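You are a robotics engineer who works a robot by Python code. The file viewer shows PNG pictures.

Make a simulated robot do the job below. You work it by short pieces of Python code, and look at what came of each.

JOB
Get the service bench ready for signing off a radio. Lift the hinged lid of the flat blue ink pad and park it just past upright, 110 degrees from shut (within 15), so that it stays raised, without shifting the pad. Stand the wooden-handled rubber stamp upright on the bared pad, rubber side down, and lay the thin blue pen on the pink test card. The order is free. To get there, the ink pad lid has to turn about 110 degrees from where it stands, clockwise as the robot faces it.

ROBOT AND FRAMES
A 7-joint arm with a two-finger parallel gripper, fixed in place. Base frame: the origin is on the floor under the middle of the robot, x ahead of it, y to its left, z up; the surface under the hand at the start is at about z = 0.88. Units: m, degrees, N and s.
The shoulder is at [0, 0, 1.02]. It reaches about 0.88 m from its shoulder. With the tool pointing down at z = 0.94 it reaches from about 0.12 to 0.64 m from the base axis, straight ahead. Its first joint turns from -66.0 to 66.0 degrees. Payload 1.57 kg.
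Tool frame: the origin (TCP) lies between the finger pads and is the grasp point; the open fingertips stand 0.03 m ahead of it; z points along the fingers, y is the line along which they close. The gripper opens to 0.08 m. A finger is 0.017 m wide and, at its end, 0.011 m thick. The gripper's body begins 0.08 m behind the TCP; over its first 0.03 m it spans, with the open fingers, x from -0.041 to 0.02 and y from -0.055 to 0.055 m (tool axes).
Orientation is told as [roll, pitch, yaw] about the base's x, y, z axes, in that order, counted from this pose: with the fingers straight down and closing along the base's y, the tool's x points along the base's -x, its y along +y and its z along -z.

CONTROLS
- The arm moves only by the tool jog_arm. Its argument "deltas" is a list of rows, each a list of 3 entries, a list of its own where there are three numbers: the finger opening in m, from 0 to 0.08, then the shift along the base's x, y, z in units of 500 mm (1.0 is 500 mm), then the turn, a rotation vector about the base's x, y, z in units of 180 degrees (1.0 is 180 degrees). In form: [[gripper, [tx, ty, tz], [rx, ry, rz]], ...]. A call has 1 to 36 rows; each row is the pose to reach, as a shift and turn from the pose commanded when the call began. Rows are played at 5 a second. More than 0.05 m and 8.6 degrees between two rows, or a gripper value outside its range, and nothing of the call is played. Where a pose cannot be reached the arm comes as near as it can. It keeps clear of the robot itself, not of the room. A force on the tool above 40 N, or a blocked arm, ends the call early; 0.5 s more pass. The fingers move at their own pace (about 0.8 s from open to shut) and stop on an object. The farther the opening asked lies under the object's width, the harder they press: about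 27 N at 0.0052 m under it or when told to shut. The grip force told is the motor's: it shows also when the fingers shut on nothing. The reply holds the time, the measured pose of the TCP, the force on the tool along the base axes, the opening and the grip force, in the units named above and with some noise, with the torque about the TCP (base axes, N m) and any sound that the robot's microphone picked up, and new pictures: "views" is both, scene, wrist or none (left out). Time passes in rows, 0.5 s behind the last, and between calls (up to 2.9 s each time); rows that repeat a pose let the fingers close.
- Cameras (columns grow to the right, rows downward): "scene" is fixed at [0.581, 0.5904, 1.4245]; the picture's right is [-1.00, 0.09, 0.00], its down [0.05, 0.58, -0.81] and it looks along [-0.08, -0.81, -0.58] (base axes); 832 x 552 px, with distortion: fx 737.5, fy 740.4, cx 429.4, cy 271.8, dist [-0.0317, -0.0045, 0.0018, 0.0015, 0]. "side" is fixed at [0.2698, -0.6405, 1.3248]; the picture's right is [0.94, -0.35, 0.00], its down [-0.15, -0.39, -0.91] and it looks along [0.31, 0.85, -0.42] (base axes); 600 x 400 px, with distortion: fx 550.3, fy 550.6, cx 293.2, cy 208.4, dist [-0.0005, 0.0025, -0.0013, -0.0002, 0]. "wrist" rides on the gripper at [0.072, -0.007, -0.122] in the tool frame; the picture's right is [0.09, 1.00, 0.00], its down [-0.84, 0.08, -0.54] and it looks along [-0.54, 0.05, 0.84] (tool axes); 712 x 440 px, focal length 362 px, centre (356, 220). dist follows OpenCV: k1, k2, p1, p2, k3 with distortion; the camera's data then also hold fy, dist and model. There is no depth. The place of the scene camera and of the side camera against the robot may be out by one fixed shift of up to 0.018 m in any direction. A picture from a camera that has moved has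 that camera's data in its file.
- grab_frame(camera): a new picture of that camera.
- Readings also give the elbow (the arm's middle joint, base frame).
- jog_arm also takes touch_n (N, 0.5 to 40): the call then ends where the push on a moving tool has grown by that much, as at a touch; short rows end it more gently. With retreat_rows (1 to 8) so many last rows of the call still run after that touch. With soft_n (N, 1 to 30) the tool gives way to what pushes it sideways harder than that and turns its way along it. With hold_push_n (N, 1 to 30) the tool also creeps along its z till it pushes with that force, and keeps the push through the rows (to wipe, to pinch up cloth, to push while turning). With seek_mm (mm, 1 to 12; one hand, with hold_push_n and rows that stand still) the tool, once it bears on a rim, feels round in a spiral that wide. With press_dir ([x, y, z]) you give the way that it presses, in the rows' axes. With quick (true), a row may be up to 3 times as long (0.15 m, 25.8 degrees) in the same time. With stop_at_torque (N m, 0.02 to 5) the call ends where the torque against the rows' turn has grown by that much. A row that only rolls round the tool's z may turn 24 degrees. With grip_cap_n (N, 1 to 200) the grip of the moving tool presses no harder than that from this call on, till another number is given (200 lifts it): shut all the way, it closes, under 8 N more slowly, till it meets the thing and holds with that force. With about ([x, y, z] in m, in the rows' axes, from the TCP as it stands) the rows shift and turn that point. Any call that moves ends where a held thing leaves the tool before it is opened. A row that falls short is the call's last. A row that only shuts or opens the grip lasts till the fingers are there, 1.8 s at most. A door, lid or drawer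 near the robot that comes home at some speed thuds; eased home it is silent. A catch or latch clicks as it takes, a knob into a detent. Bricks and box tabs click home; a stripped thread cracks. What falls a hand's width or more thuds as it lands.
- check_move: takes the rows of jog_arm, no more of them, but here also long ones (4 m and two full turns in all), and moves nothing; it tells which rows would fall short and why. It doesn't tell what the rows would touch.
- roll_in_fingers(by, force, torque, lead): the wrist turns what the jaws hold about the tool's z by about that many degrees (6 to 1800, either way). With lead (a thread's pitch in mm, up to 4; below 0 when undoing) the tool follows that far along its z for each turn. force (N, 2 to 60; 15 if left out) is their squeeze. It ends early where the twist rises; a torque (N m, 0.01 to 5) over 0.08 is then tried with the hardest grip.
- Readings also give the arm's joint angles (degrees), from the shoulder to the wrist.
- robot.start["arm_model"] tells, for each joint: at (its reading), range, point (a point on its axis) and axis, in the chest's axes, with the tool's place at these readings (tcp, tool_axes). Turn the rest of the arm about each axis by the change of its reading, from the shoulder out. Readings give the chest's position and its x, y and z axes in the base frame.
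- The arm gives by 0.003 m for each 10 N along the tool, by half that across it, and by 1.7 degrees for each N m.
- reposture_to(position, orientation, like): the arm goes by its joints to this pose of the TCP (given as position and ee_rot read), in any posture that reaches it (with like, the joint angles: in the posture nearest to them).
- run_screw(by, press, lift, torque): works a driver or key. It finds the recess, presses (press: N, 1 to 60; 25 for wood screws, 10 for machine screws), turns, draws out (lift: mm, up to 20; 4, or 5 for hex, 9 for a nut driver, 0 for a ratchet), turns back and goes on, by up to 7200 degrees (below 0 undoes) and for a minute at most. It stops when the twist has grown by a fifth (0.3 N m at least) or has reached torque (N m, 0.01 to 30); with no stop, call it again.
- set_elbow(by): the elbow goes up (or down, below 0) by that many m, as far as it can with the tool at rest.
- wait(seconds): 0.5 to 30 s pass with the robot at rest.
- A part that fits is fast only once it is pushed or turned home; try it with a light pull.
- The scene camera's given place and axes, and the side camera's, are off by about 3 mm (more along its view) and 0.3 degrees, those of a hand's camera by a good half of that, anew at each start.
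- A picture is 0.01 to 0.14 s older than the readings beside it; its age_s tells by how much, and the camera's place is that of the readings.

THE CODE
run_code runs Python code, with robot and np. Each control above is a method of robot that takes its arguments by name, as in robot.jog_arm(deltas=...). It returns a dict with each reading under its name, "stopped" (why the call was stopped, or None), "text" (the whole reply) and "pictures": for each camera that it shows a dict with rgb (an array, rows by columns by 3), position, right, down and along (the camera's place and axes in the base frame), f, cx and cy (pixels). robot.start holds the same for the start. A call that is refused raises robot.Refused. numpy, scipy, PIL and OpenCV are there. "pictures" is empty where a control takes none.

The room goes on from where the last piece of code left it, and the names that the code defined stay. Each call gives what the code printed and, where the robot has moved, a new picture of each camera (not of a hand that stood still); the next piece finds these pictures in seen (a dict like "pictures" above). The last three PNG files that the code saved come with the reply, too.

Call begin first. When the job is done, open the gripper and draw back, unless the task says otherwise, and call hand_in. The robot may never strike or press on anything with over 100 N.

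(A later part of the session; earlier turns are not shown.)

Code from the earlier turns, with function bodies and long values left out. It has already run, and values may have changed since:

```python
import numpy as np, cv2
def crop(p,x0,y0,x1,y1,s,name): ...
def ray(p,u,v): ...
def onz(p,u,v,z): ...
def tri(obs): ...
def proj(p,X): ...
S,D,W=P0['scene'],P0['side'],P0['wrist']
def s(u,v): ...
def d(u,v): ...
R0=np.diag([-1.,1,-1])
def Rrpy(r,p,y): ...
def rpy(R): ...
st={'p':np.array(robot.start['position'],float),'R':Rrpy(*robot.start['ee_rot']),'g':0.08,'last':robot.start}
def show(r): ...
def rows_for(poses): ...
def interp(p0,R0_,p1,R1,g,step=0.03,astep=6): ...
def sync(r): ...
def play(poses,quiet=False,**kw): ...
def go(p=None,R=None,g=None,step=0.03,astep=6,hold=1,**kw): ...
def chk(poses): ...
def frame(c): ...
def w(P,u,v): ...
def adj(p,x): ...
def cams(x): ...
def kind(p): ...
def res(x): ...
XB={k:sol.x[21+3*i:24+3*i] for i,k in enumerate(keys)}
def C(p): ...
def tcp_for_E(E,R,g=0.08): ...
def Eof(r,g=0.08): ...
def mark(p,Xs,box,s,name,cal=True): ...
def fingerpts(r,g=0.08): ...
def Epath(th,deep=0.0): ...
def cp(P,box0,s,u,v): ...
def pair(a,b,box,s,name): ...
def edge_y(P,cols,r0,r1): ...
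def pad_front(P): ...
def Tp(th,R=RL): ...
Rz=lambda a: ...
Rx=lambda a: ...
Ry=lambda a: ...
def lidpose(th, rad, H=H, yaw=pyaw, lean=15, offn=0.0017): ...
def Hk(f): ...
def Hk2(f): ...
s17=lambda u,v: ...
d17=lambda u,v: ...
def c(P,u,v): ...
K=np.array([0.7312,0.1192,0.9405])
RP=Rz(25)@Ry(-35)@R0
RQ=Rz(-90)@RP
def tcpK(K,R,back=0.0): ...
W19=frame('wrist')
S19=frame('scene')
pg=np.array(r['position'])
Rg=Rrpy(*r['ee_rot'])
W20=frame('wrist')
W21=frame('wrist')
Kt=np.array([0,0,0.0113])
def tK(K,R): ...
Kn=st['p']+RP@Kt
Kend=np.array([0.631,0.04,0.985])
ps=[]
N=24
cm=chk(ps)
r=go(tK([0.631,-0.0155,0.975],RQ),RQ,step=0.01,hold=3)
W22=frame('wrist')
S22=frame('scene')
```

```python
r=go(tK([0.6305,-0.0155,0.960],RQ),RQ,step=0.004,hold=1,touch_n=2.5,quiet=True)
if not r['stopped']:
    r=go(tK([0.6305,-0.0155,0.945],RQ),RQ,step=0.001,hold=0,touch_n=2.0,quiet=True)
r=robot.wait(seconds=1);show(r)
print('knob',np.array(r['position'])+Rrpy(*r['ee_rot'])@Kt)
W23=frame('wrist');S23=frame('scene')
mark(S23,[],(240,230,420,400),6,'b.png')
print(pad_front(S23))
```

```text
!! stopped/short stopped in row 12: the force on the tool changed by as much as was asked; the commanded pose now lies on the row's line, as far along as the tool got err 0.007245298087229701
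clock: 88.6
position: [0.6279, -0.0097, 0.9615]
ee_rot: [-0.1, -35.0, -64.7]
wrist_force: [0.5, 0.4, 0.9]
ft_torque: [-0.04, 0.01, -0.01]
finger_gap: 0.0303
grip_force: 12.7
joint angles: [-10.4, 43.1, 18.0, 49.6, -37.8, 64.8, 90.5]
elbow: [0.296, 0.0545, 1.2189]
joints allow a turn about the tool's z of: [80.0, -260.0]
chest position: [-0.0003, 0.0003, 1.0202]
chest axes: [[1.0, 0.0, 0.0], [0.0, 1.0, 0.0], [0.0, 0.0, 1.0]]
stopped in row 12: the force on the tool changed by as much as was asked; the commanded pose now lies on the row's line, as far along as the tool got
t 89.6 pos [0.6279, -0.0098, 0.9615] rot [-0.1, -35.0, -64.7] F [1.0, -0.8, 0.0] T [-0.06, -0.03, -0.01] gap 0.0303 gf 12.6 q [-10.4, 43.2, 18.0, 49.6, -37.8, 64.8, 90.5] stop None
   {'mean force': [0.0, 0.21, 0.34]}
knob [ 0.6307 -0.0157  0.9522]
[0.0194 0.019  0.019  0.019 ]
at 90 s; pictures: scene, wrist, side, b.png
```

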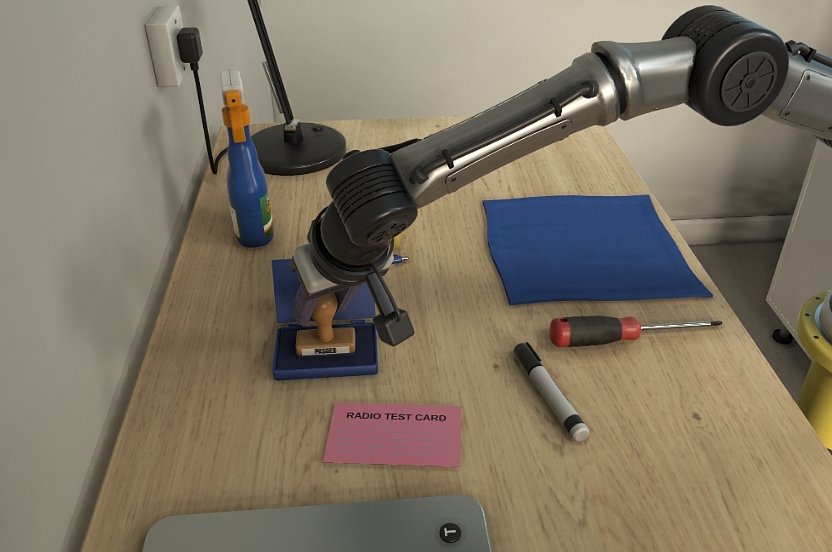

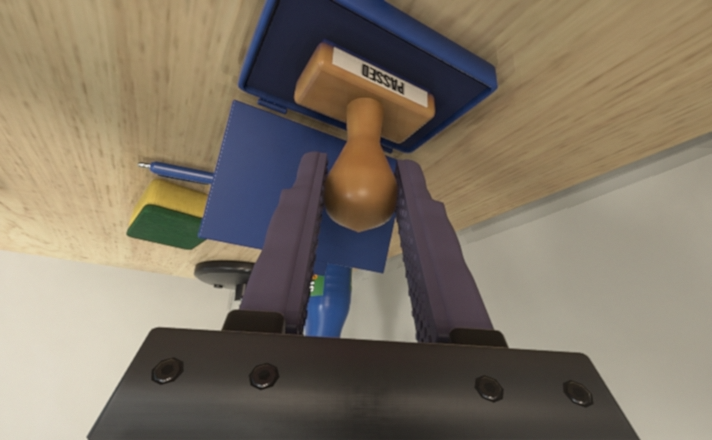

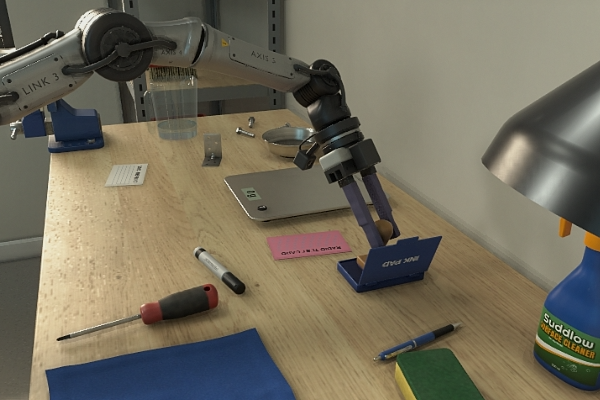

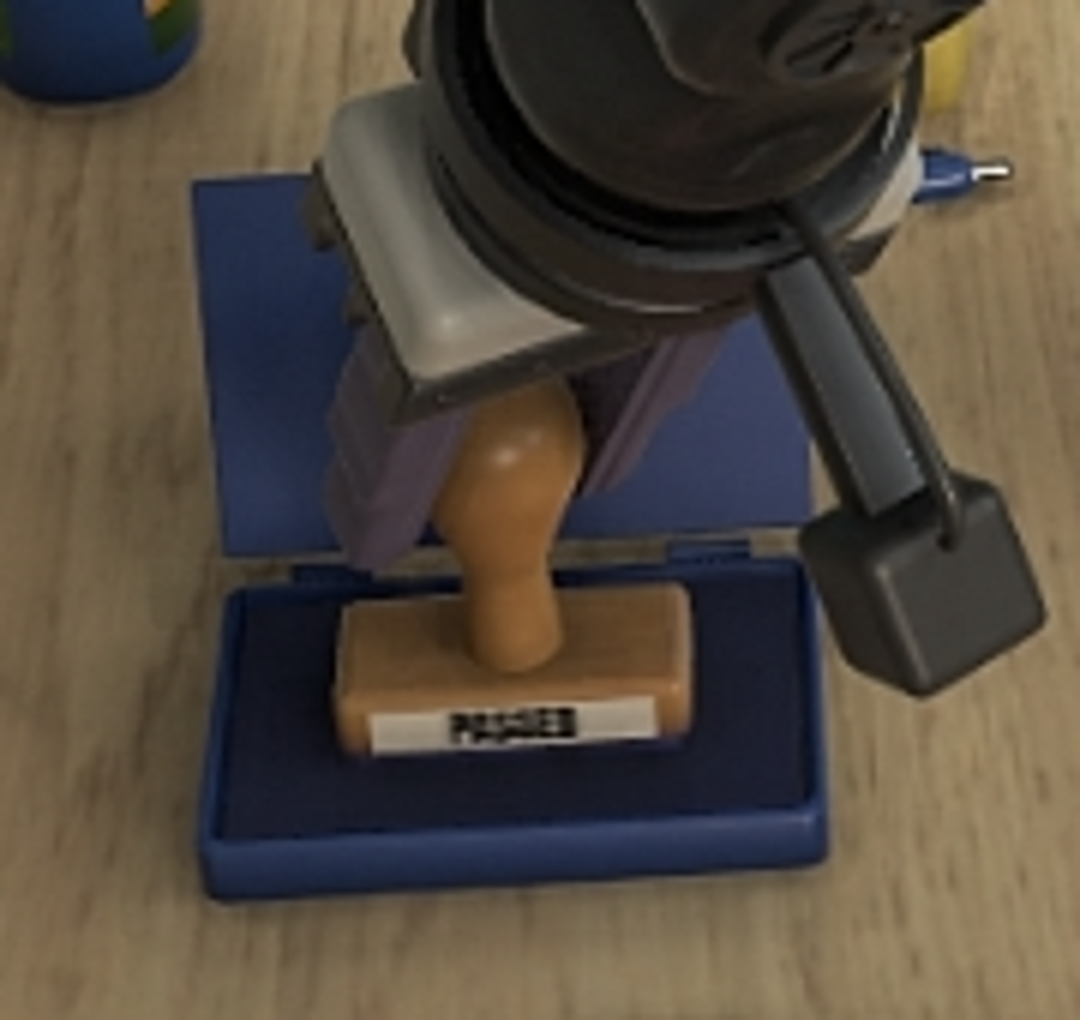

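```python
r=go(g=0.038,hold=3,quiet=True)
r=go(g=0.052,hold=3)
r=go(st['p']-0.06*st['R'][:,2],step=0.008,hold=1)
r=go([0.56,0.0,1.06],Rz(-30)@Ry(-20)@R0,step=0.02)
r=go([0.54,-0.15,1.04],Rz(10)@Ry(-8)@R0,0.04,step=0.02,hold=3)
W24=frame('wrist');S24=frame('scene')
mark(S24,[],(240,230,420,400),6,'b.png')
mark(W24,[XB['pen end'],XB['pen tip']],(150,0,560,330),3,'a.png')
print(pad_front(S24))
```

```text
t 92.0 pos [0.6279, -0.0098, 0.9614] rot [-0.1, -35.0, -64.7] F [-0.1, 0.2, 0.2] T [0.02, 0.01, 0.0] gap 0.0519 gf 0.0 q [-10.4, 43.2, 18.0, 49.6, -37.8, 64.8, 90.5] stop None
   {'mean force': [0.28, 0.0, 0.08], "joints allow a turn about the tool's z of": [80.0, -260.0]}
t 94.2 pos [0.6129, 0.0206, 1.0102] rot [-0.1, -35.0, -64.7] F [0.4, -0.7, -0.2] T [0.0, 0.02, 0.05] gap 0.0519 gf 0.1 q [-13.7, 40.2, 15.7, 49.4, -36.4, 71.1, 89.6] stop None
   {"joints allow a turn about the tool's z of": [80.0, -260.0]}
t 96.1 pos [0.5609, 0.0015, 1.06] rot [0.2, -20.0, -30.3] F [0.4, -0.1, 0.5] T [0.0, -0.01, 0.0] gap 0.0519 gf 0.1 q [-4.5, 22.1, 17.2, 65.9, -13.0, 58.8, 39.8] stop None
   {"joints allow a turn about the tool's z of": [130.0, -210.0]}
t 98.4 pos [0.5404, -0.1506, 1.039] rot [0.0, -8.0, 9.8] F [-0.1, 0.6, 0.2] T [0.02, -0.04, 0.01] gap 0.0397 gf 0.1 q [16.9, 30.8, 13.1, 58.4, 3.9, 70.6, -27.7] stop None
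   {'mean force': [-0.15, -0.35, 0.11], "joints allow a turn about the tool's z of": [200.0, -140.0]}
[0.0194 0.0189 0.0189 0.019 ]
at 98 s; pictures: scene, wrist, side, b.png, a.png
```

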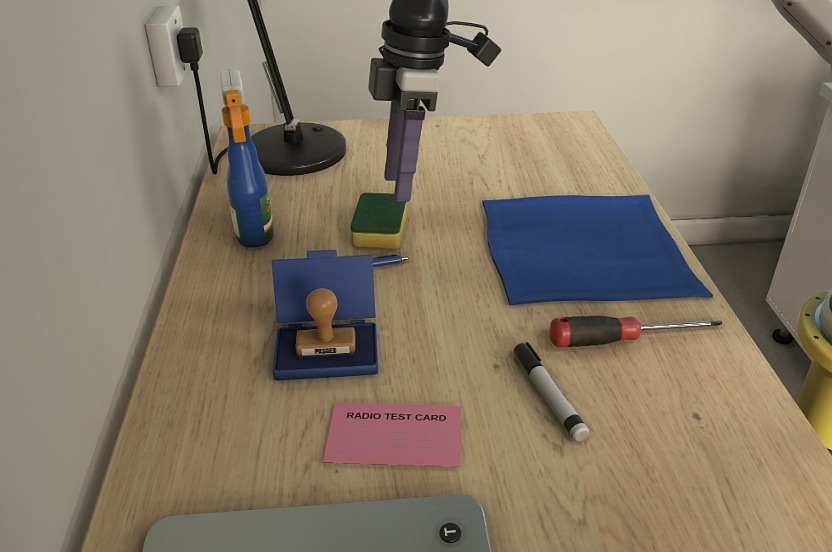

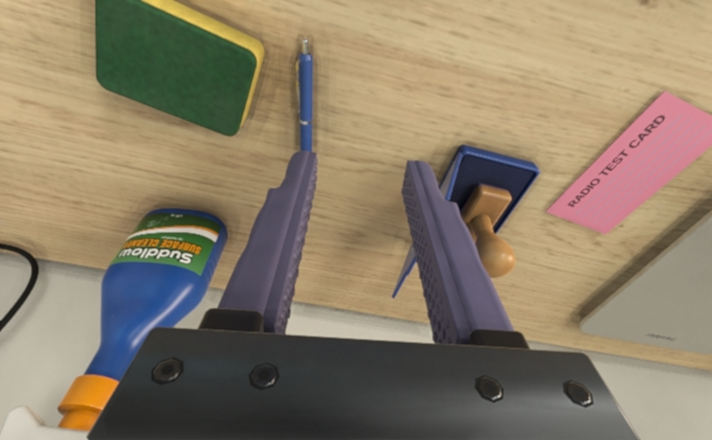

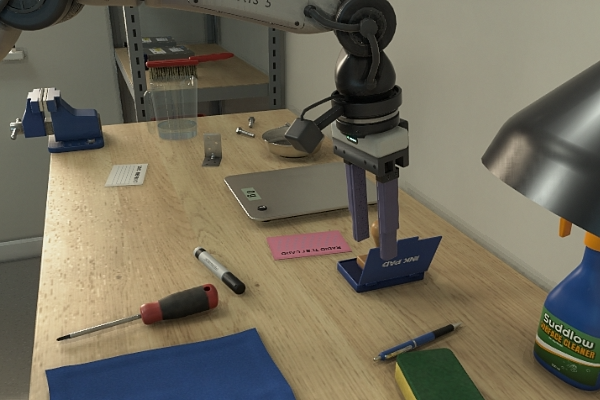

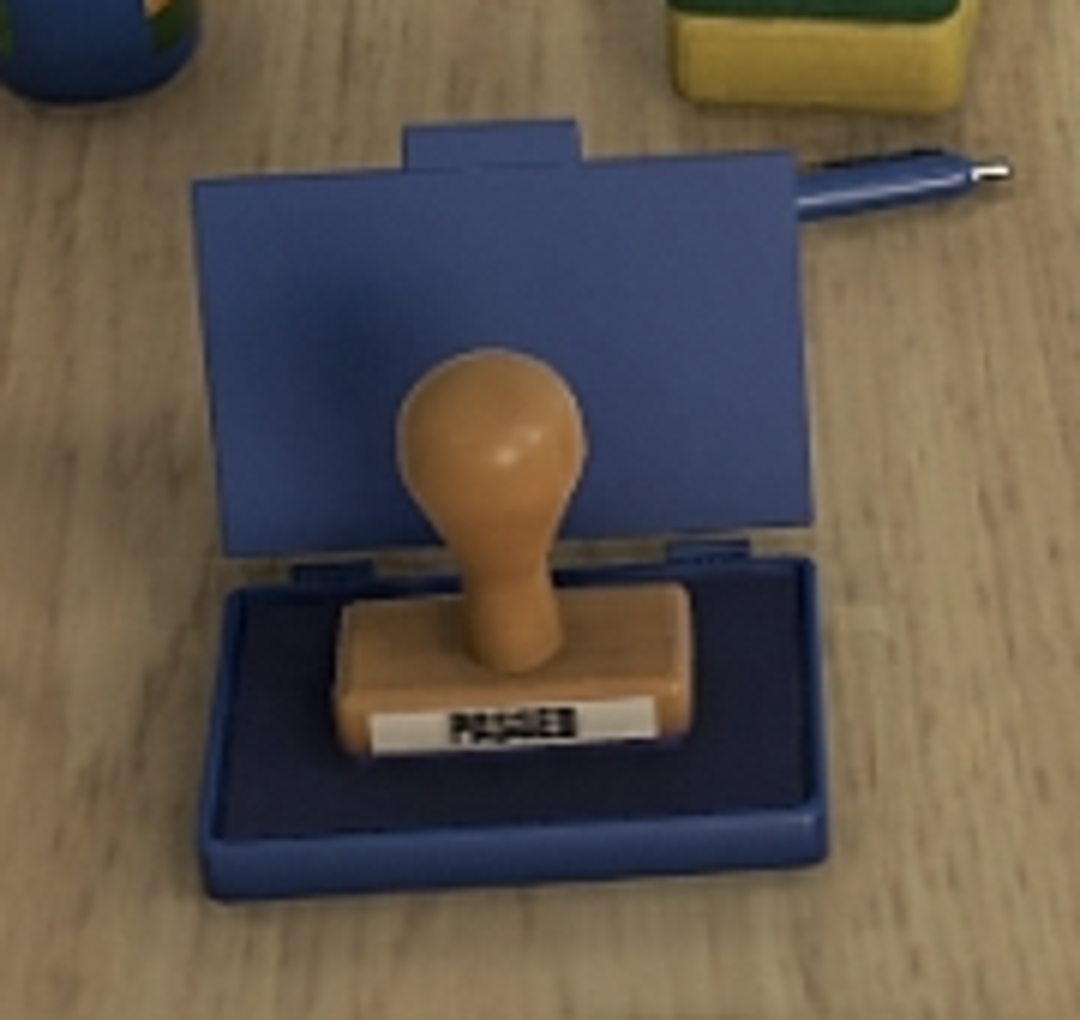

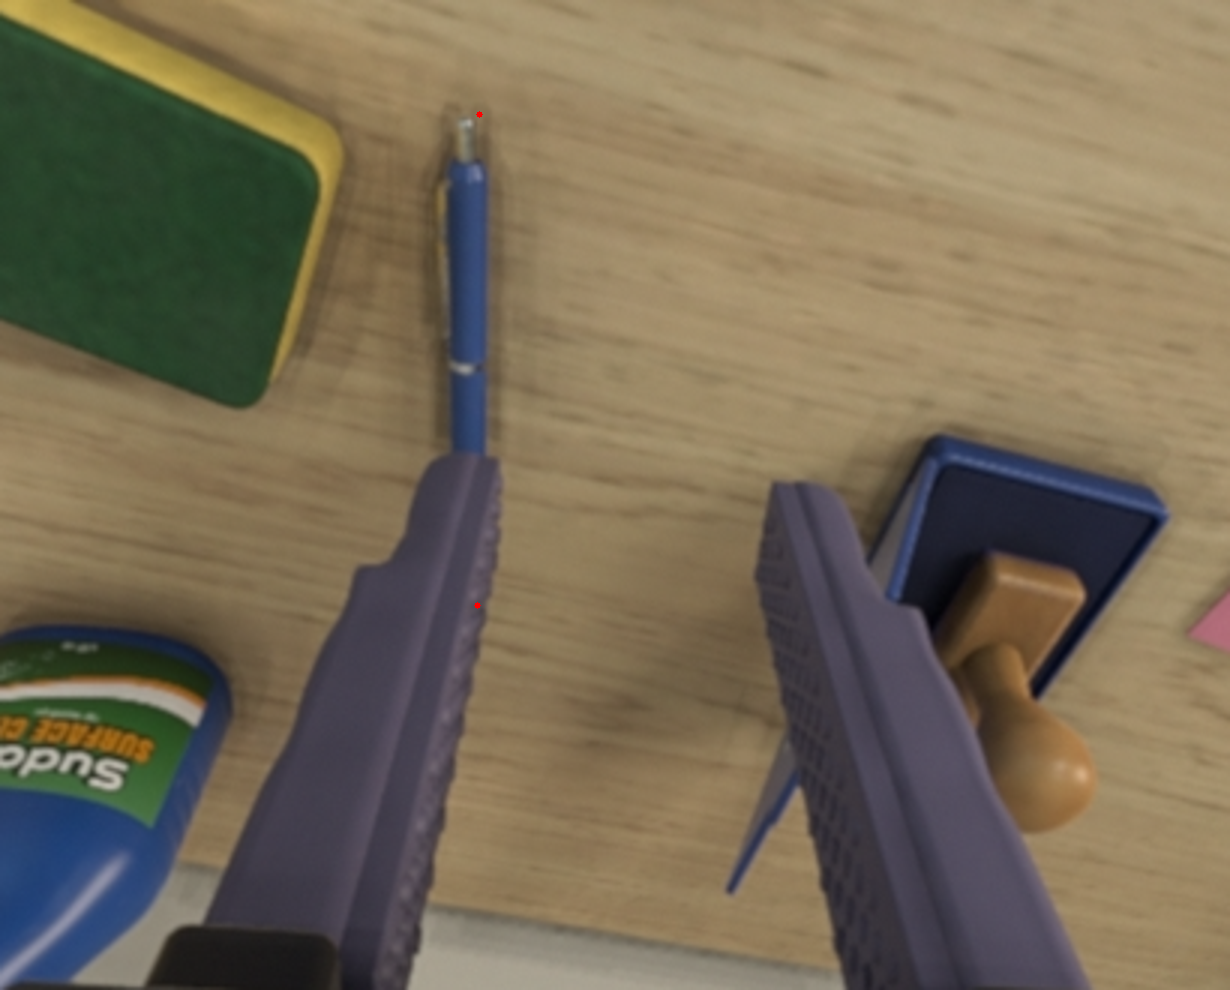

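```python
RN=Rz(9.7)@Ry(-5)@R0
def tT(T,R): return np.array(T)-0.03*R[:,2]
PT=np.array([0.603,-0.1775,0.885])
chk([(tT(PT+[0,0,0.1],RN),RN,0.03),(tT(PT+[0,0,0.03],RN),RN,0.03),(tT(PT,RN),RN,0.03)])
r=go(tT(PT+[-0.015,-0.002,0.09],RN),RN,0.032,step=0.015,hold=0,quiet=True)
r=go(tT(PT+[0,0,0.025],RN),RN,0.032,step=0.012,hold=4)
W25=frame('wrist')
mark(W25,[XB['pen end'],XB['pen tip'],PT],(230,0,500,300),3.5,'a.png')
print(np.array(r['position'])+0.03*Rrpy(*r['ee_rot'])[:,2])
```

```text
every row is in reach
t 101.9 pos [0.6012, -0.1775, 0.9396] rot [0.0, -4.9, 9.3] F [-0.4, 0.2, -0.7] T [0.01, -0.01, -0.01] gap 0.0321 gf 0.1 q [17.3, 51.5, 9.7, 42.1, 2.5, 72.4, -27.4] stop None
   {'mean force': [-0.14, -0.15, -0.2], "joints allow a turn about the tool's z of": [200.0, -140.0]}
[ 0.6037 -0.1771  0.9097]
at 102 s; pictures: scene, wrist, side, a.png
```

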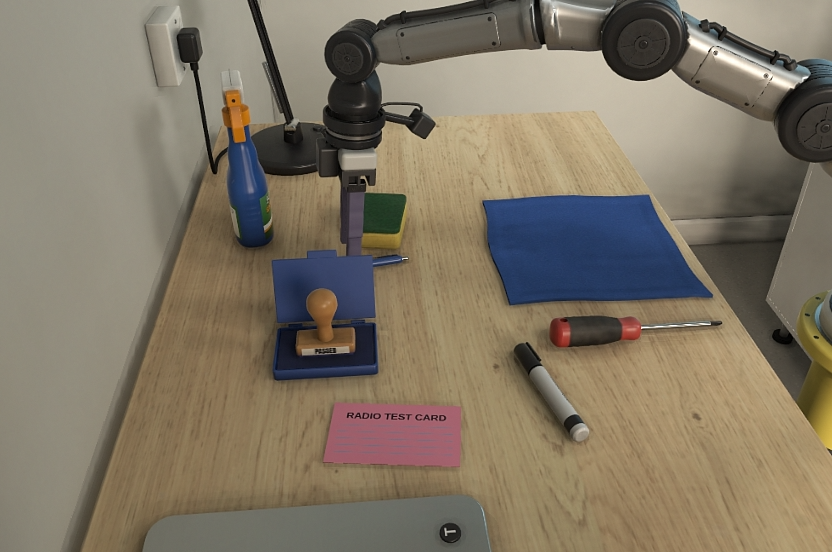

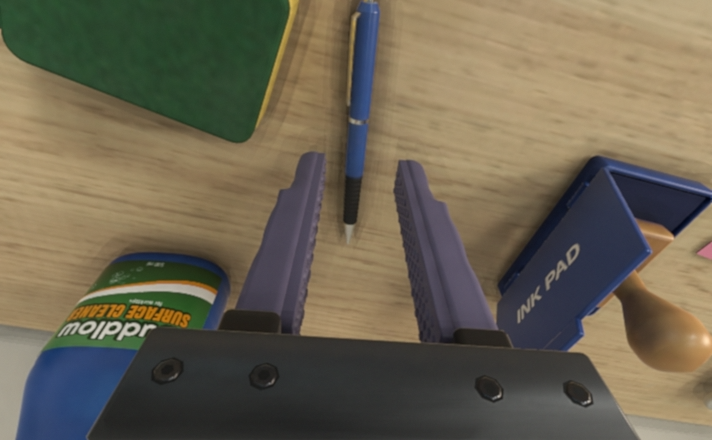

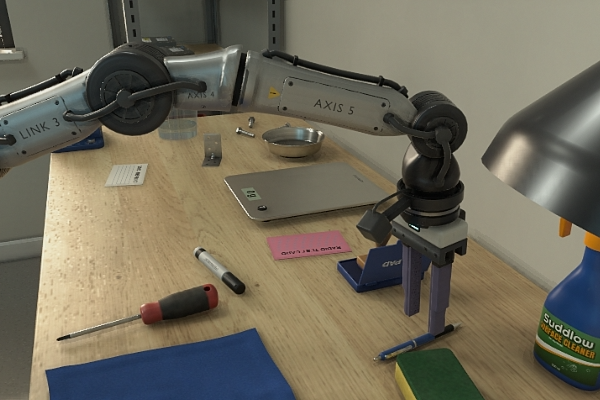

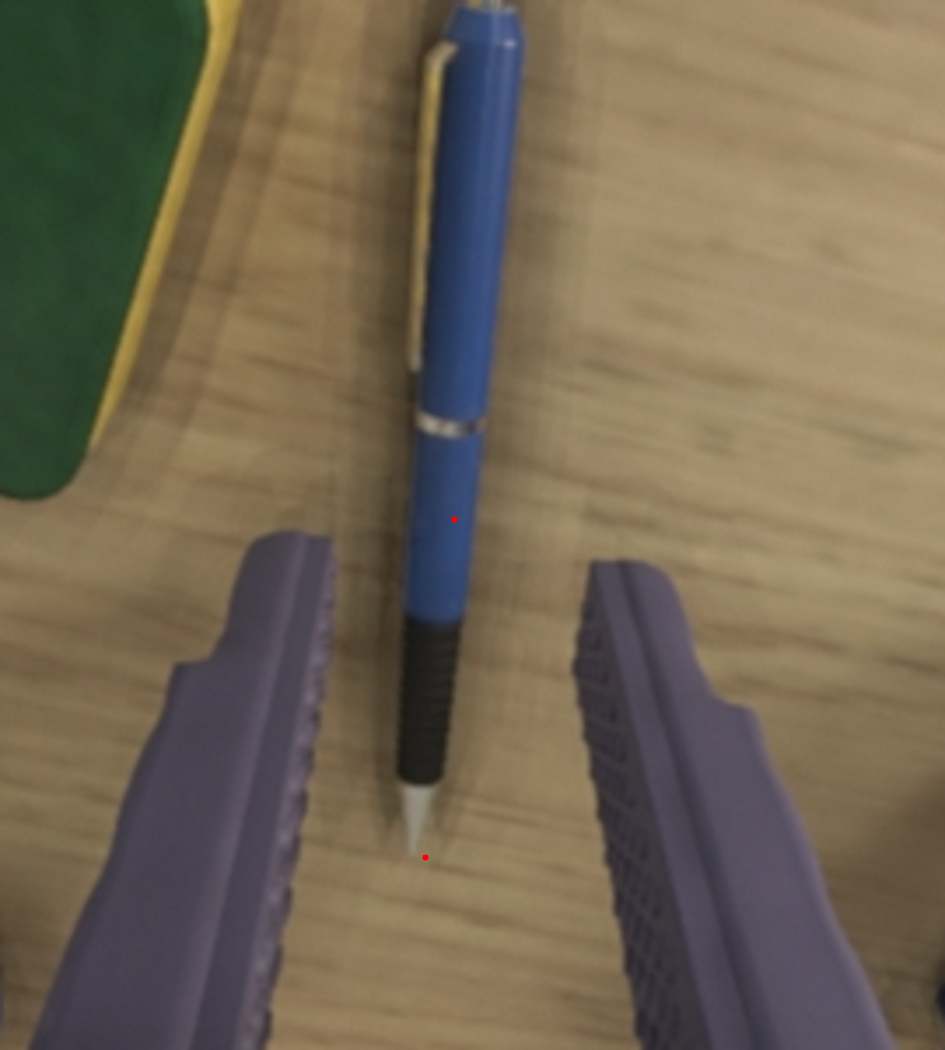

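```python
PT=np.array([0.600,-0.1797,0.885])
def tipof(r): return np.array(r['position'])+0.03*Rrpy(*r['ee_rot'])[:,2]
r=go(tT(PT+[0,0,0.004],RN),RN,0.032,step=0.005,hold=1,touch_n=3,quiet=True)
r=go(tT(PT+[0,0,-0.009],RN),RN,0.032,step=0.001,hold=0,touch_n=2,quiet=True)
print(tipof(r));ztouch=tipof(r)[2]
r=go(st['p']+[0,0,0.0008],hold=2);print(tipof(r))
W26=frame('wrist')
mark(W26,[],(230,0,500,300),3.5,'a.png')
```

```text
!! stopped/short stopped in row 12: the force on the tool changed by as much as was asked; the commanded pose now lies on the row's line, as far along as the tool got err 0.005366066216513316
clock: 106.3
position: [0.5975, -0.1794, 0.9112]
ee_rot: [0.0, -4.9, 9.3]
wrist_force: [-1.3, -0.8, 1.0]
ft_torque: [0.0, 0.02, -0.01]
finger_gap: 0.0321
grip_force: 0.0
joint angles: [17.5, 51.3, 12.2, 44.4, 2.5, 67.9, -27.8]
elbow: [0.3065, -0.094, 1.1922]
joints allow a turn about the tool's z of: [200.0, -140.0]
chest position: [-0.0003, 0.0003, 1.0202]
chest axes: [[1.0, 0.0, 0.0], [0.0, 1.0, 0.0], [0.0, 0.0, 1.0]]
stopped in row 12: the force on the tool changed by as much as was asked; the commanded pose now lies on the row's line, as far along as the tool got
[ 0.6    -0.179   0.8813]
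t 106.9 pos [0.5975, -0.1802, 0.9113] rot [0.0, -4.9, 9.3] F [0.1, -0.2, -0.9] T [0.01, -0.02, -0.01] gap 0.0321 gf 0.0 q [17.5, 51.3, 12.1, 44.4, 2.6, 68.0, -27.8] stop None
   {'mean force': [0.03, -0.13, 0.02], "joints allow a turn about the tool's z of": [200.0, -140.0]}
[ 0.6    -0.1798  0.8814]
at 107 s; pictures: scene, wrist, side, a.png
```

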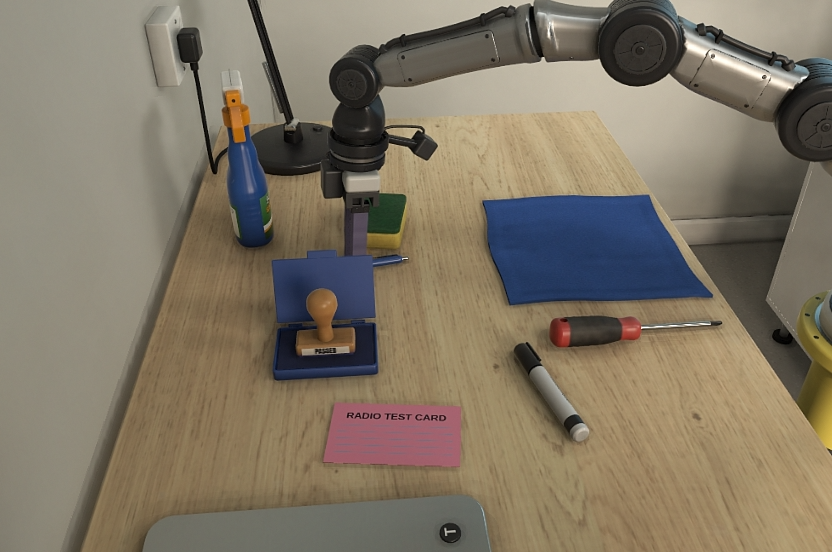

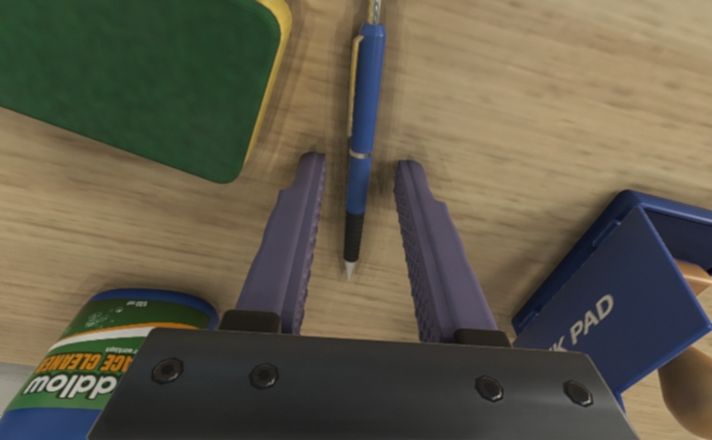

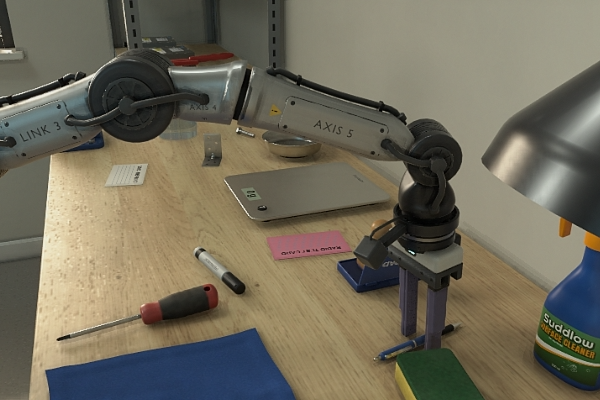

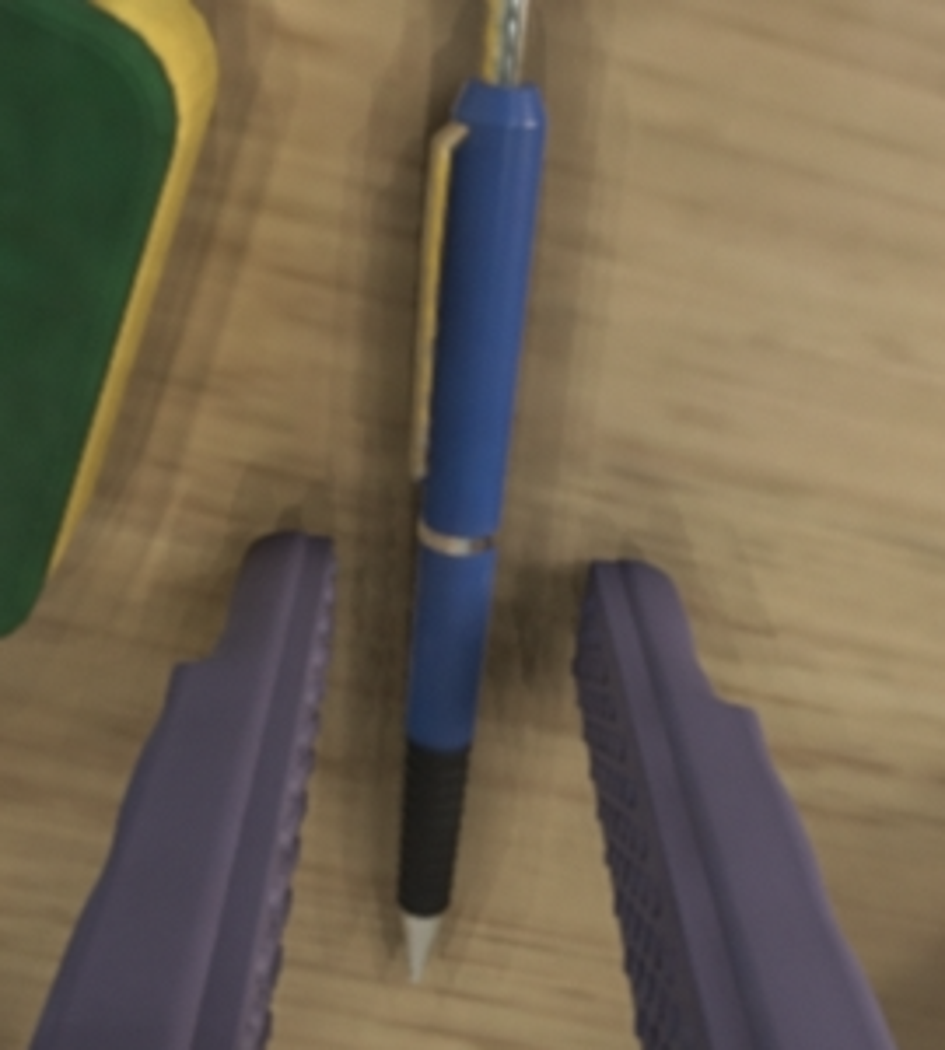

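```python
r=go(st['p']+[0,0,0.0008],hold=2);print(tipof(r))
r=go(g=0.0,hold=7,grip_cap_n=12);print(tipof(r));zgrip=tipof(r)[2]
W27=frame('wrist')
r=go(st['p']+[-0.004,0,0.04],step=0.008,hold=3)
W28=frame('wrist')
pair(W27,W28,(260,0,470,300),2,'a.png')
```

```text
t 107.6 pos [0.5975, -0.1803, 0.9114] rot [0.0, -4.9, 9.3] F [0.5, 0.3, -0.2] T [-0.01, 0.0, 0.01] gap 0.0321 gf 0.1 q [17.5, 51.2, 12.1, 44.4, 2.6, 68.0, -27.8] stop None
   {'mean force': [-0.51, -0.28, -0.17], "joints allow a turn about the tool's z of": [200.0, -140.0]}
[ 0.6    -0.1799  0.8815]
t 110.6 pos [0.5975, -0.1803, 0.9114] rot [0.0, -4.9, 9.3] F [-0.4, -0.2, 0.2] T [0.02, 0.0, 0.02] gap 0.009 gf 16.3 q [17.5, 51.3, 12.1, 44.3, 2.5, 68.0, -27.8] stop None
   {'mean force': [-0.03, -0.11, 0.18], "joints allow a turn about the tool's z of": [200.0, -140.0]}
[ 0.6    -0.1799  0.8815]
t 112.5 pos [0.595, -0.1791, 0.9525] rot [0.0, -4.9, 9.3] F [-0.3, 0.1, -0.4] T [0.0, -0.01, 0.0] gap 0.009 gf 16.1 q [17.6, 49.5, 9.9, 43.5, 2.5, 72.8, -27.7] stop None
   {'mean force': [-0.31, 0.34, 0.13], "joints allow a turn about the tool's z of": [200.0, -140.0]}
at 113 s; pictures: scene, wrist, side, a.png
```

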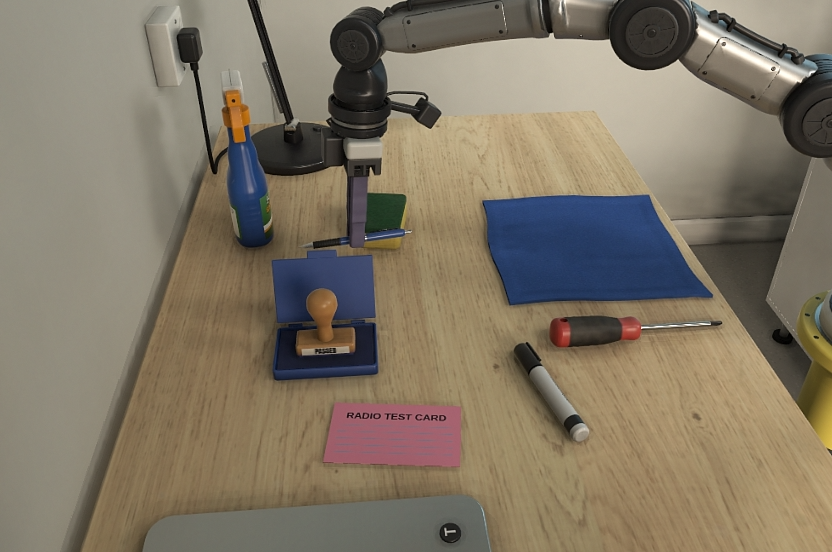

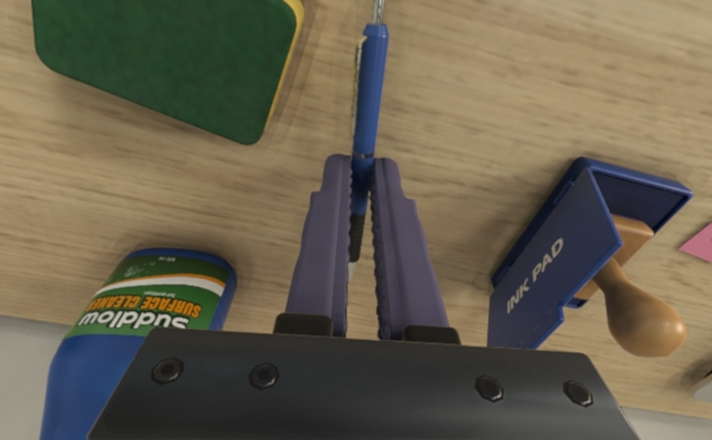

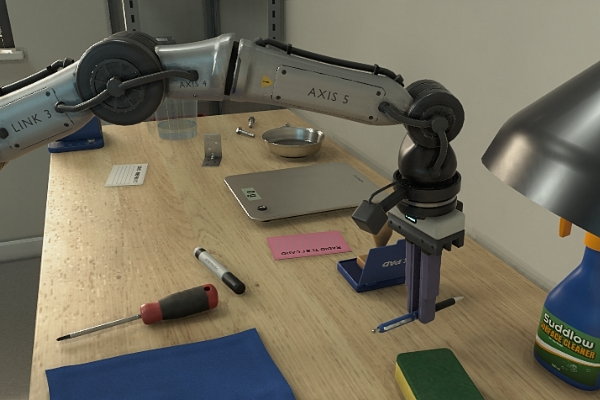

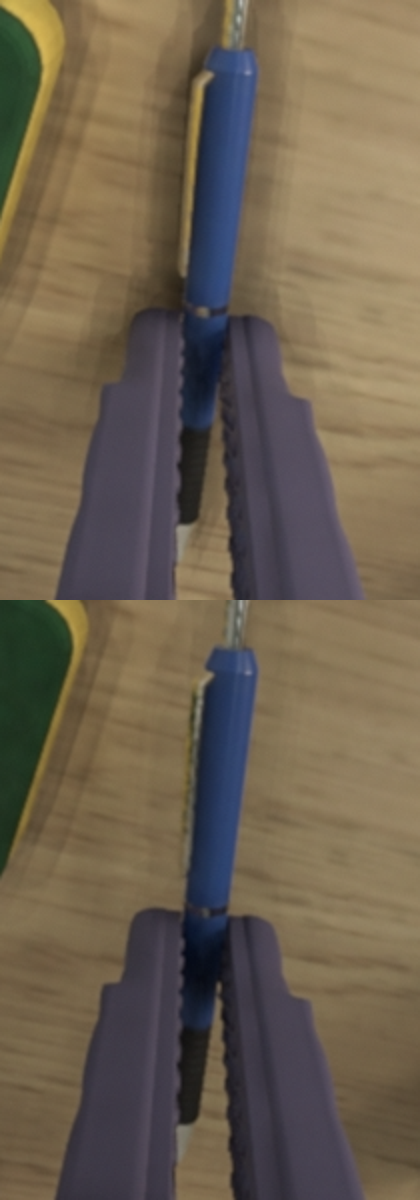

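```python
CC=np.mean([XB['card '+k] for k in 'abcd'],0);print(CC)
RC=Rz(21)@Ry(-5)@R0
go(tT([0.50,-0.16,1.0],RN),RN,step=0.02,hold=0,quiet=True)
go(tT([0.50,0.09,1.0],RC),RC,step=0.025,hold=0,quiet=True)
r=go(tT([CC[0],CC[1],0.905],RC),RC,step=0.015,hold=4)
W29=frame('wrist');S29=frame('scene');print(tipof(r))
mark(S29,[[CC[0],CC[1],0.881]],(290,360,500,490),5,'b.png')
```

```text
[0.5644 0.1029 0.8818]
t 119.2 pos [0.5625, 0.1019, 0.9336] rot [0.0, -5.2, 21.3] F [0.6, 0.1, 0.1] T [-0.03, -0.04, -0.01] gap 0.009 gf 16.1 q [-9.9, 36.1, 18.9, 60.1, 1.3, 59.7, -11.9] stop None
   {'mean force': [-0.18, 0.01, -0.3], "joints allow a turn about the tool's z of": [180.0, -160.0]}
[0.565  0.1029 0.9037]
at 119 s; pictures: scene, wrist, side, b.png
```

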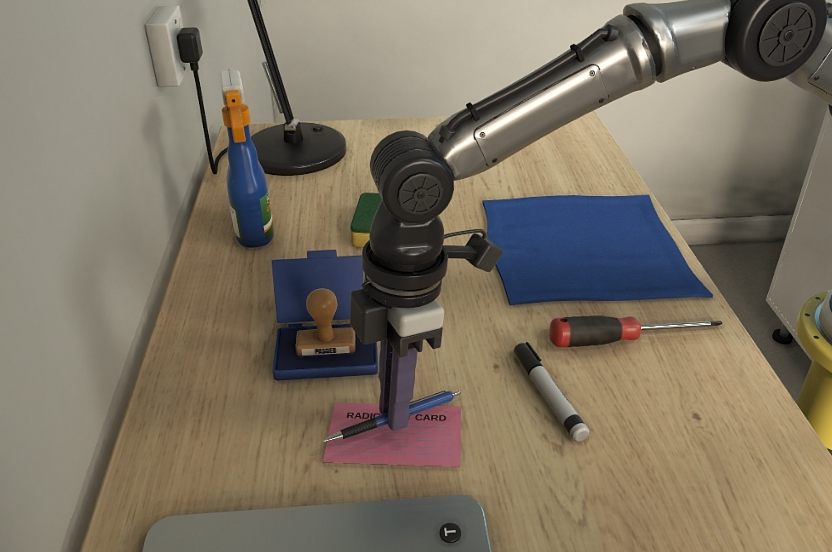

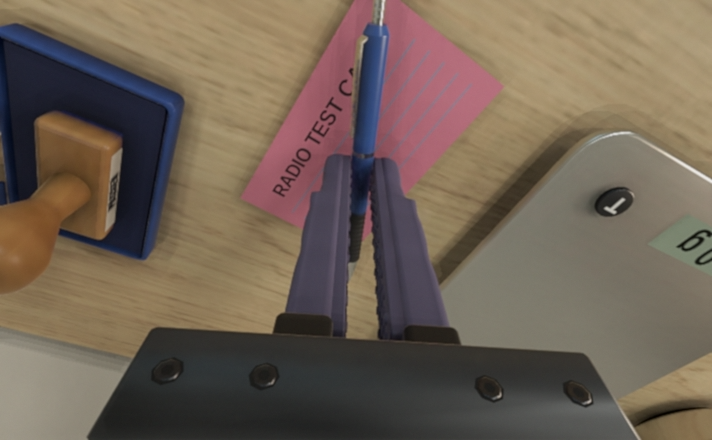

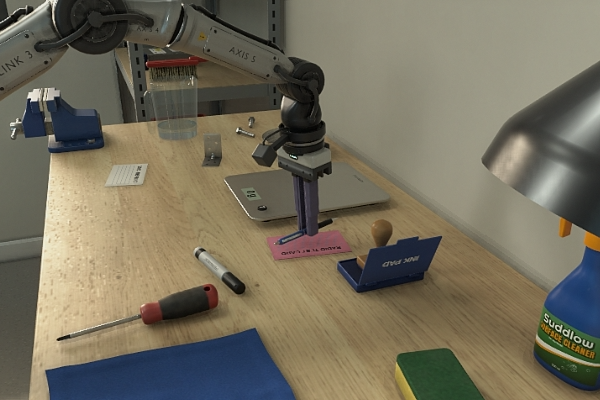

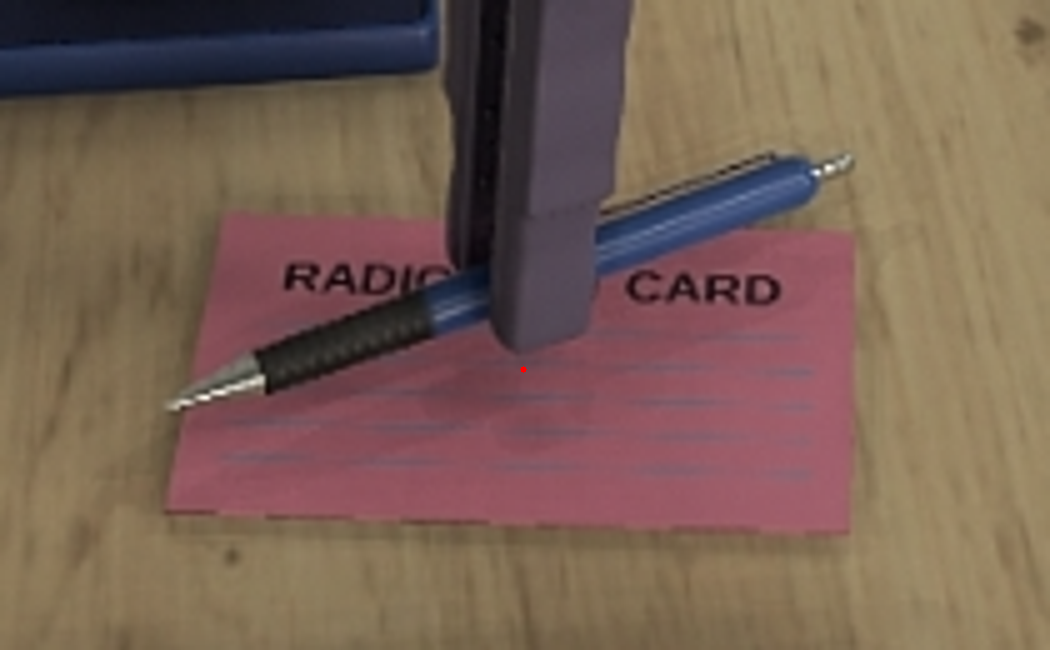

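```python
r=go(tT([CC[0]-0.0005,CC[1],0.888],RC),RC,step=0.004,hold=1,touch_n=3,quiet=True)
if not r['stopped']:
    r=go(tT([CC[0]-0.0005,CC[1],0.877],RC),RC,step=0.0008,hold=0,touch_n=1.5,quiet=True)
r=robot.wait(seconds=1);show(r);print(tipof(r),zgrip)
S30=frame('scene')
mark(S30,[],(290,360,500,490),5,'b.png')
```

```text
!! stopped/short stopped in row 7: the force on the tool changed by as much as was asked; the commanded pose now lies on the row's line, as far along as the tool got err 0.006616689609399094
clock: 122.5
position: [0.5614, 0.1021, 0.9135]
ee_rot: [0.1, -5.1, 21.2]
wrist_force: [-0.2, 0.0, 0.3]
ft_torque: [-0.03, -0.01, 0.02]
finger_gap: 0.009
grip_force: 16.2
joint angles: [-9.8, 36.8, 20.2, 60.8, 1.3, 57.1, -12.1]
elbow: [0.2768, 0.0481, 1.2446]
joints allow a turn about the tool's z of: [180.0, -160.0]
chest position: [-0.0003, 0.0003, 1.0202]
chest axes: [[1.0, 0.0, 0.0], [0.0, 1.0, 0.0], [0.0, 0.0, 1.0]]
stopped in row 7: the force on the tool changed by as much as was asked; the commanded pose now lies on the row's line, as far along as the tool got
t 123.5 pos [0.5615, 0.1021, 0.9135] rot [0.1, -5.2, 21.2] F [-0.2, 0.6, 0.5] T [0.0, -0.01, 0.02] gap 0.009 gf 16.4 q [-9.8, 36.8, 20.2, 60.8, 1.3, 57.1, -12.1] stop None
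   {'mean force': [0.08, -0.14, 0.33]}
[0.564  0.1031 0.8836] 0.8815096411142728
at 123 s; pictures: scene, wrist, side, b.png
```

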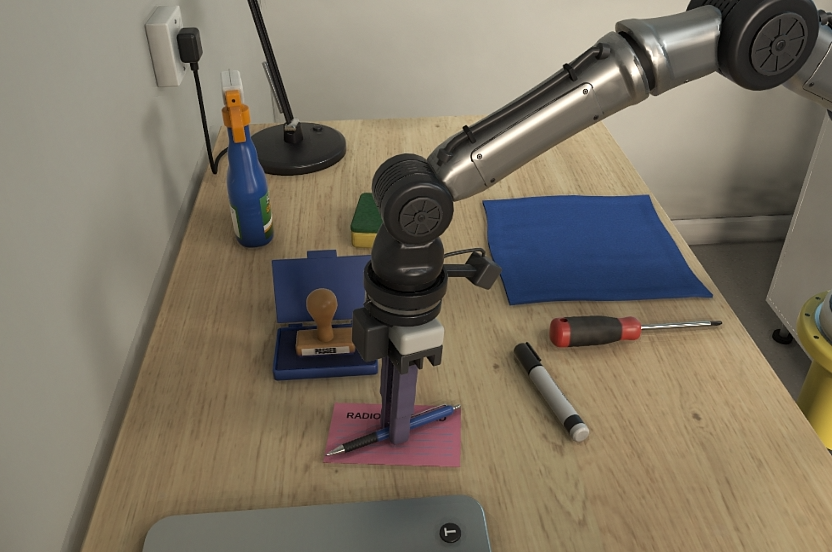

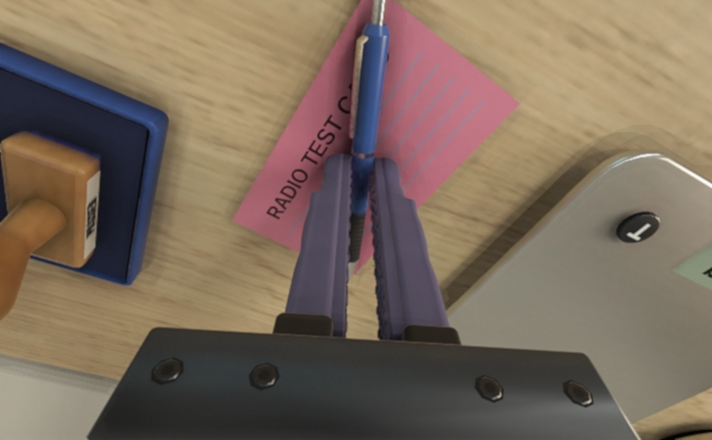

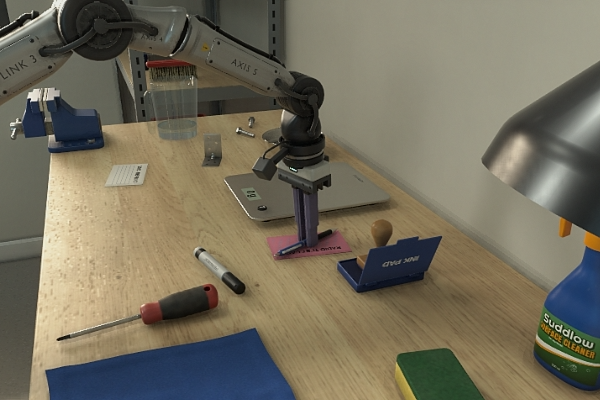

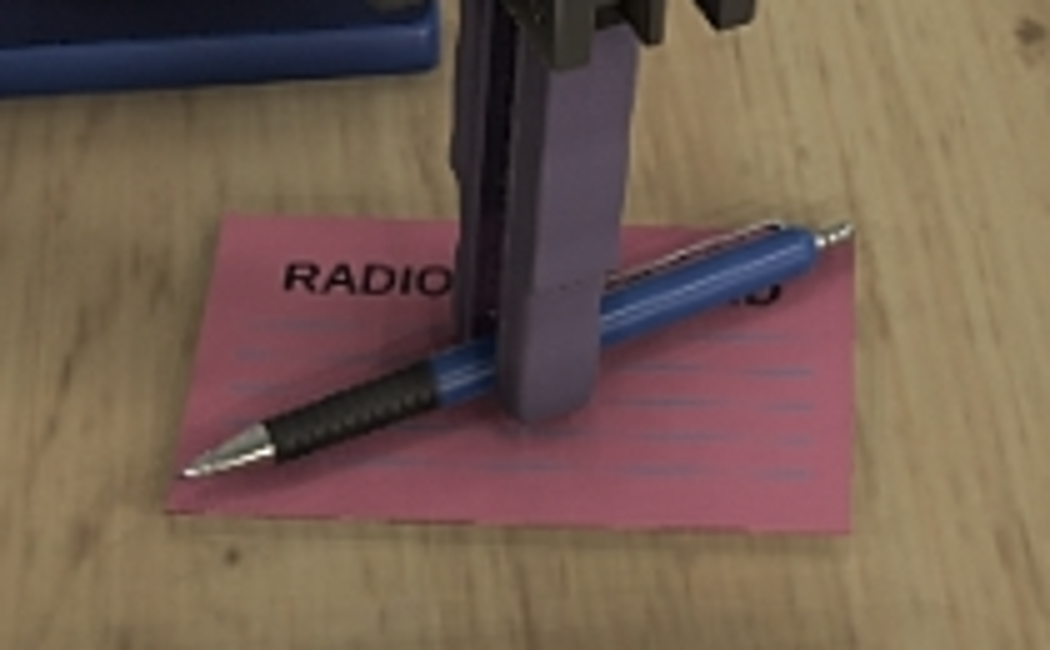

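```python
r=go(g=0.014,hold=3,quiet=True)
r=go(st['p']+[0,0,0.001],g=0.022,hold=3)
r=go(st['p']+[0,0,0.05],step=0.008,hold=0,quiet=True)
r=go([0.50,0.04,1.05],Rrpy(0,0,0),0.08,step=0.02,hold=4)
W31=frame('wrist')
r=go([0.40,-0.05,1.11],Rrpy(0,0,0),0.08,step=0.025,hold=2,grip_cap_n=200)
robot.wait(seconds=8)
S31=frame('scene');D31=frame('side')
mark(S31,[],(250,230,490,490),4,'a.png')
mark(D31,[],(250,200,460,305),6,'b.png')
mark(W31,[],(200,40,600,340),3,'c.png')
print(pad_front(S),pad_front(S31))
```

```text
t 125.5 pos [0.5626, 0.1026, 0.9147] rot [0.1, -5.2, 21.2] F [0.8, 0.2, -0.2] T [-0.01, 0.0, -0.02] gap 0.0219 gf 0.0 q [-9.8, 36.7, 20.2, 60.8, 1.3, 57.2, -12.1] stop None
   {'mean force': [-0.01, -0.47, -0.04], "joints allow a turn about the tool's z of": [180.0, -160.0]}
t 129.6 pos [0.4991, 0.039, 1.0497] rot [0.1, 0.0, 0.0] F [-0.5, 0.2, -0.6] T [0.0, 0.0, 0.04] gap 0.0794 gf 0.1 q [-4.5, 24.0, 14.8, 65.4, 0.1, 76.0, 4.4] stop None
   {'mean force': [-0.39, -0.03, 0.31], "joints allow a turn about the tool's z of": [160.0, -170.0]}
t 131.3 pos [0.4001, -0.0508, 1.1095] rot [0.1, 0.0, 0.0] F [1.6, -0.5, -0.6] T [-0.03, 0.0, -0.03] gap 0.0794 gf 0.1 q [7.2, 5.7, 16.3, 80.4, 0.1, 77.8, -7.4] stop None
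   {'mean force': [-0.28, -0.32, -0.22], "joints allow a turn about the tool's z of": [180.0, -160.0]}
[0.0182 0.0185 0.0188 0.0188] [0.0193 0.019  0.019  0.0189]
at 139 s; pictures: scene, wrist, side, a.png, b.png, c.png
```

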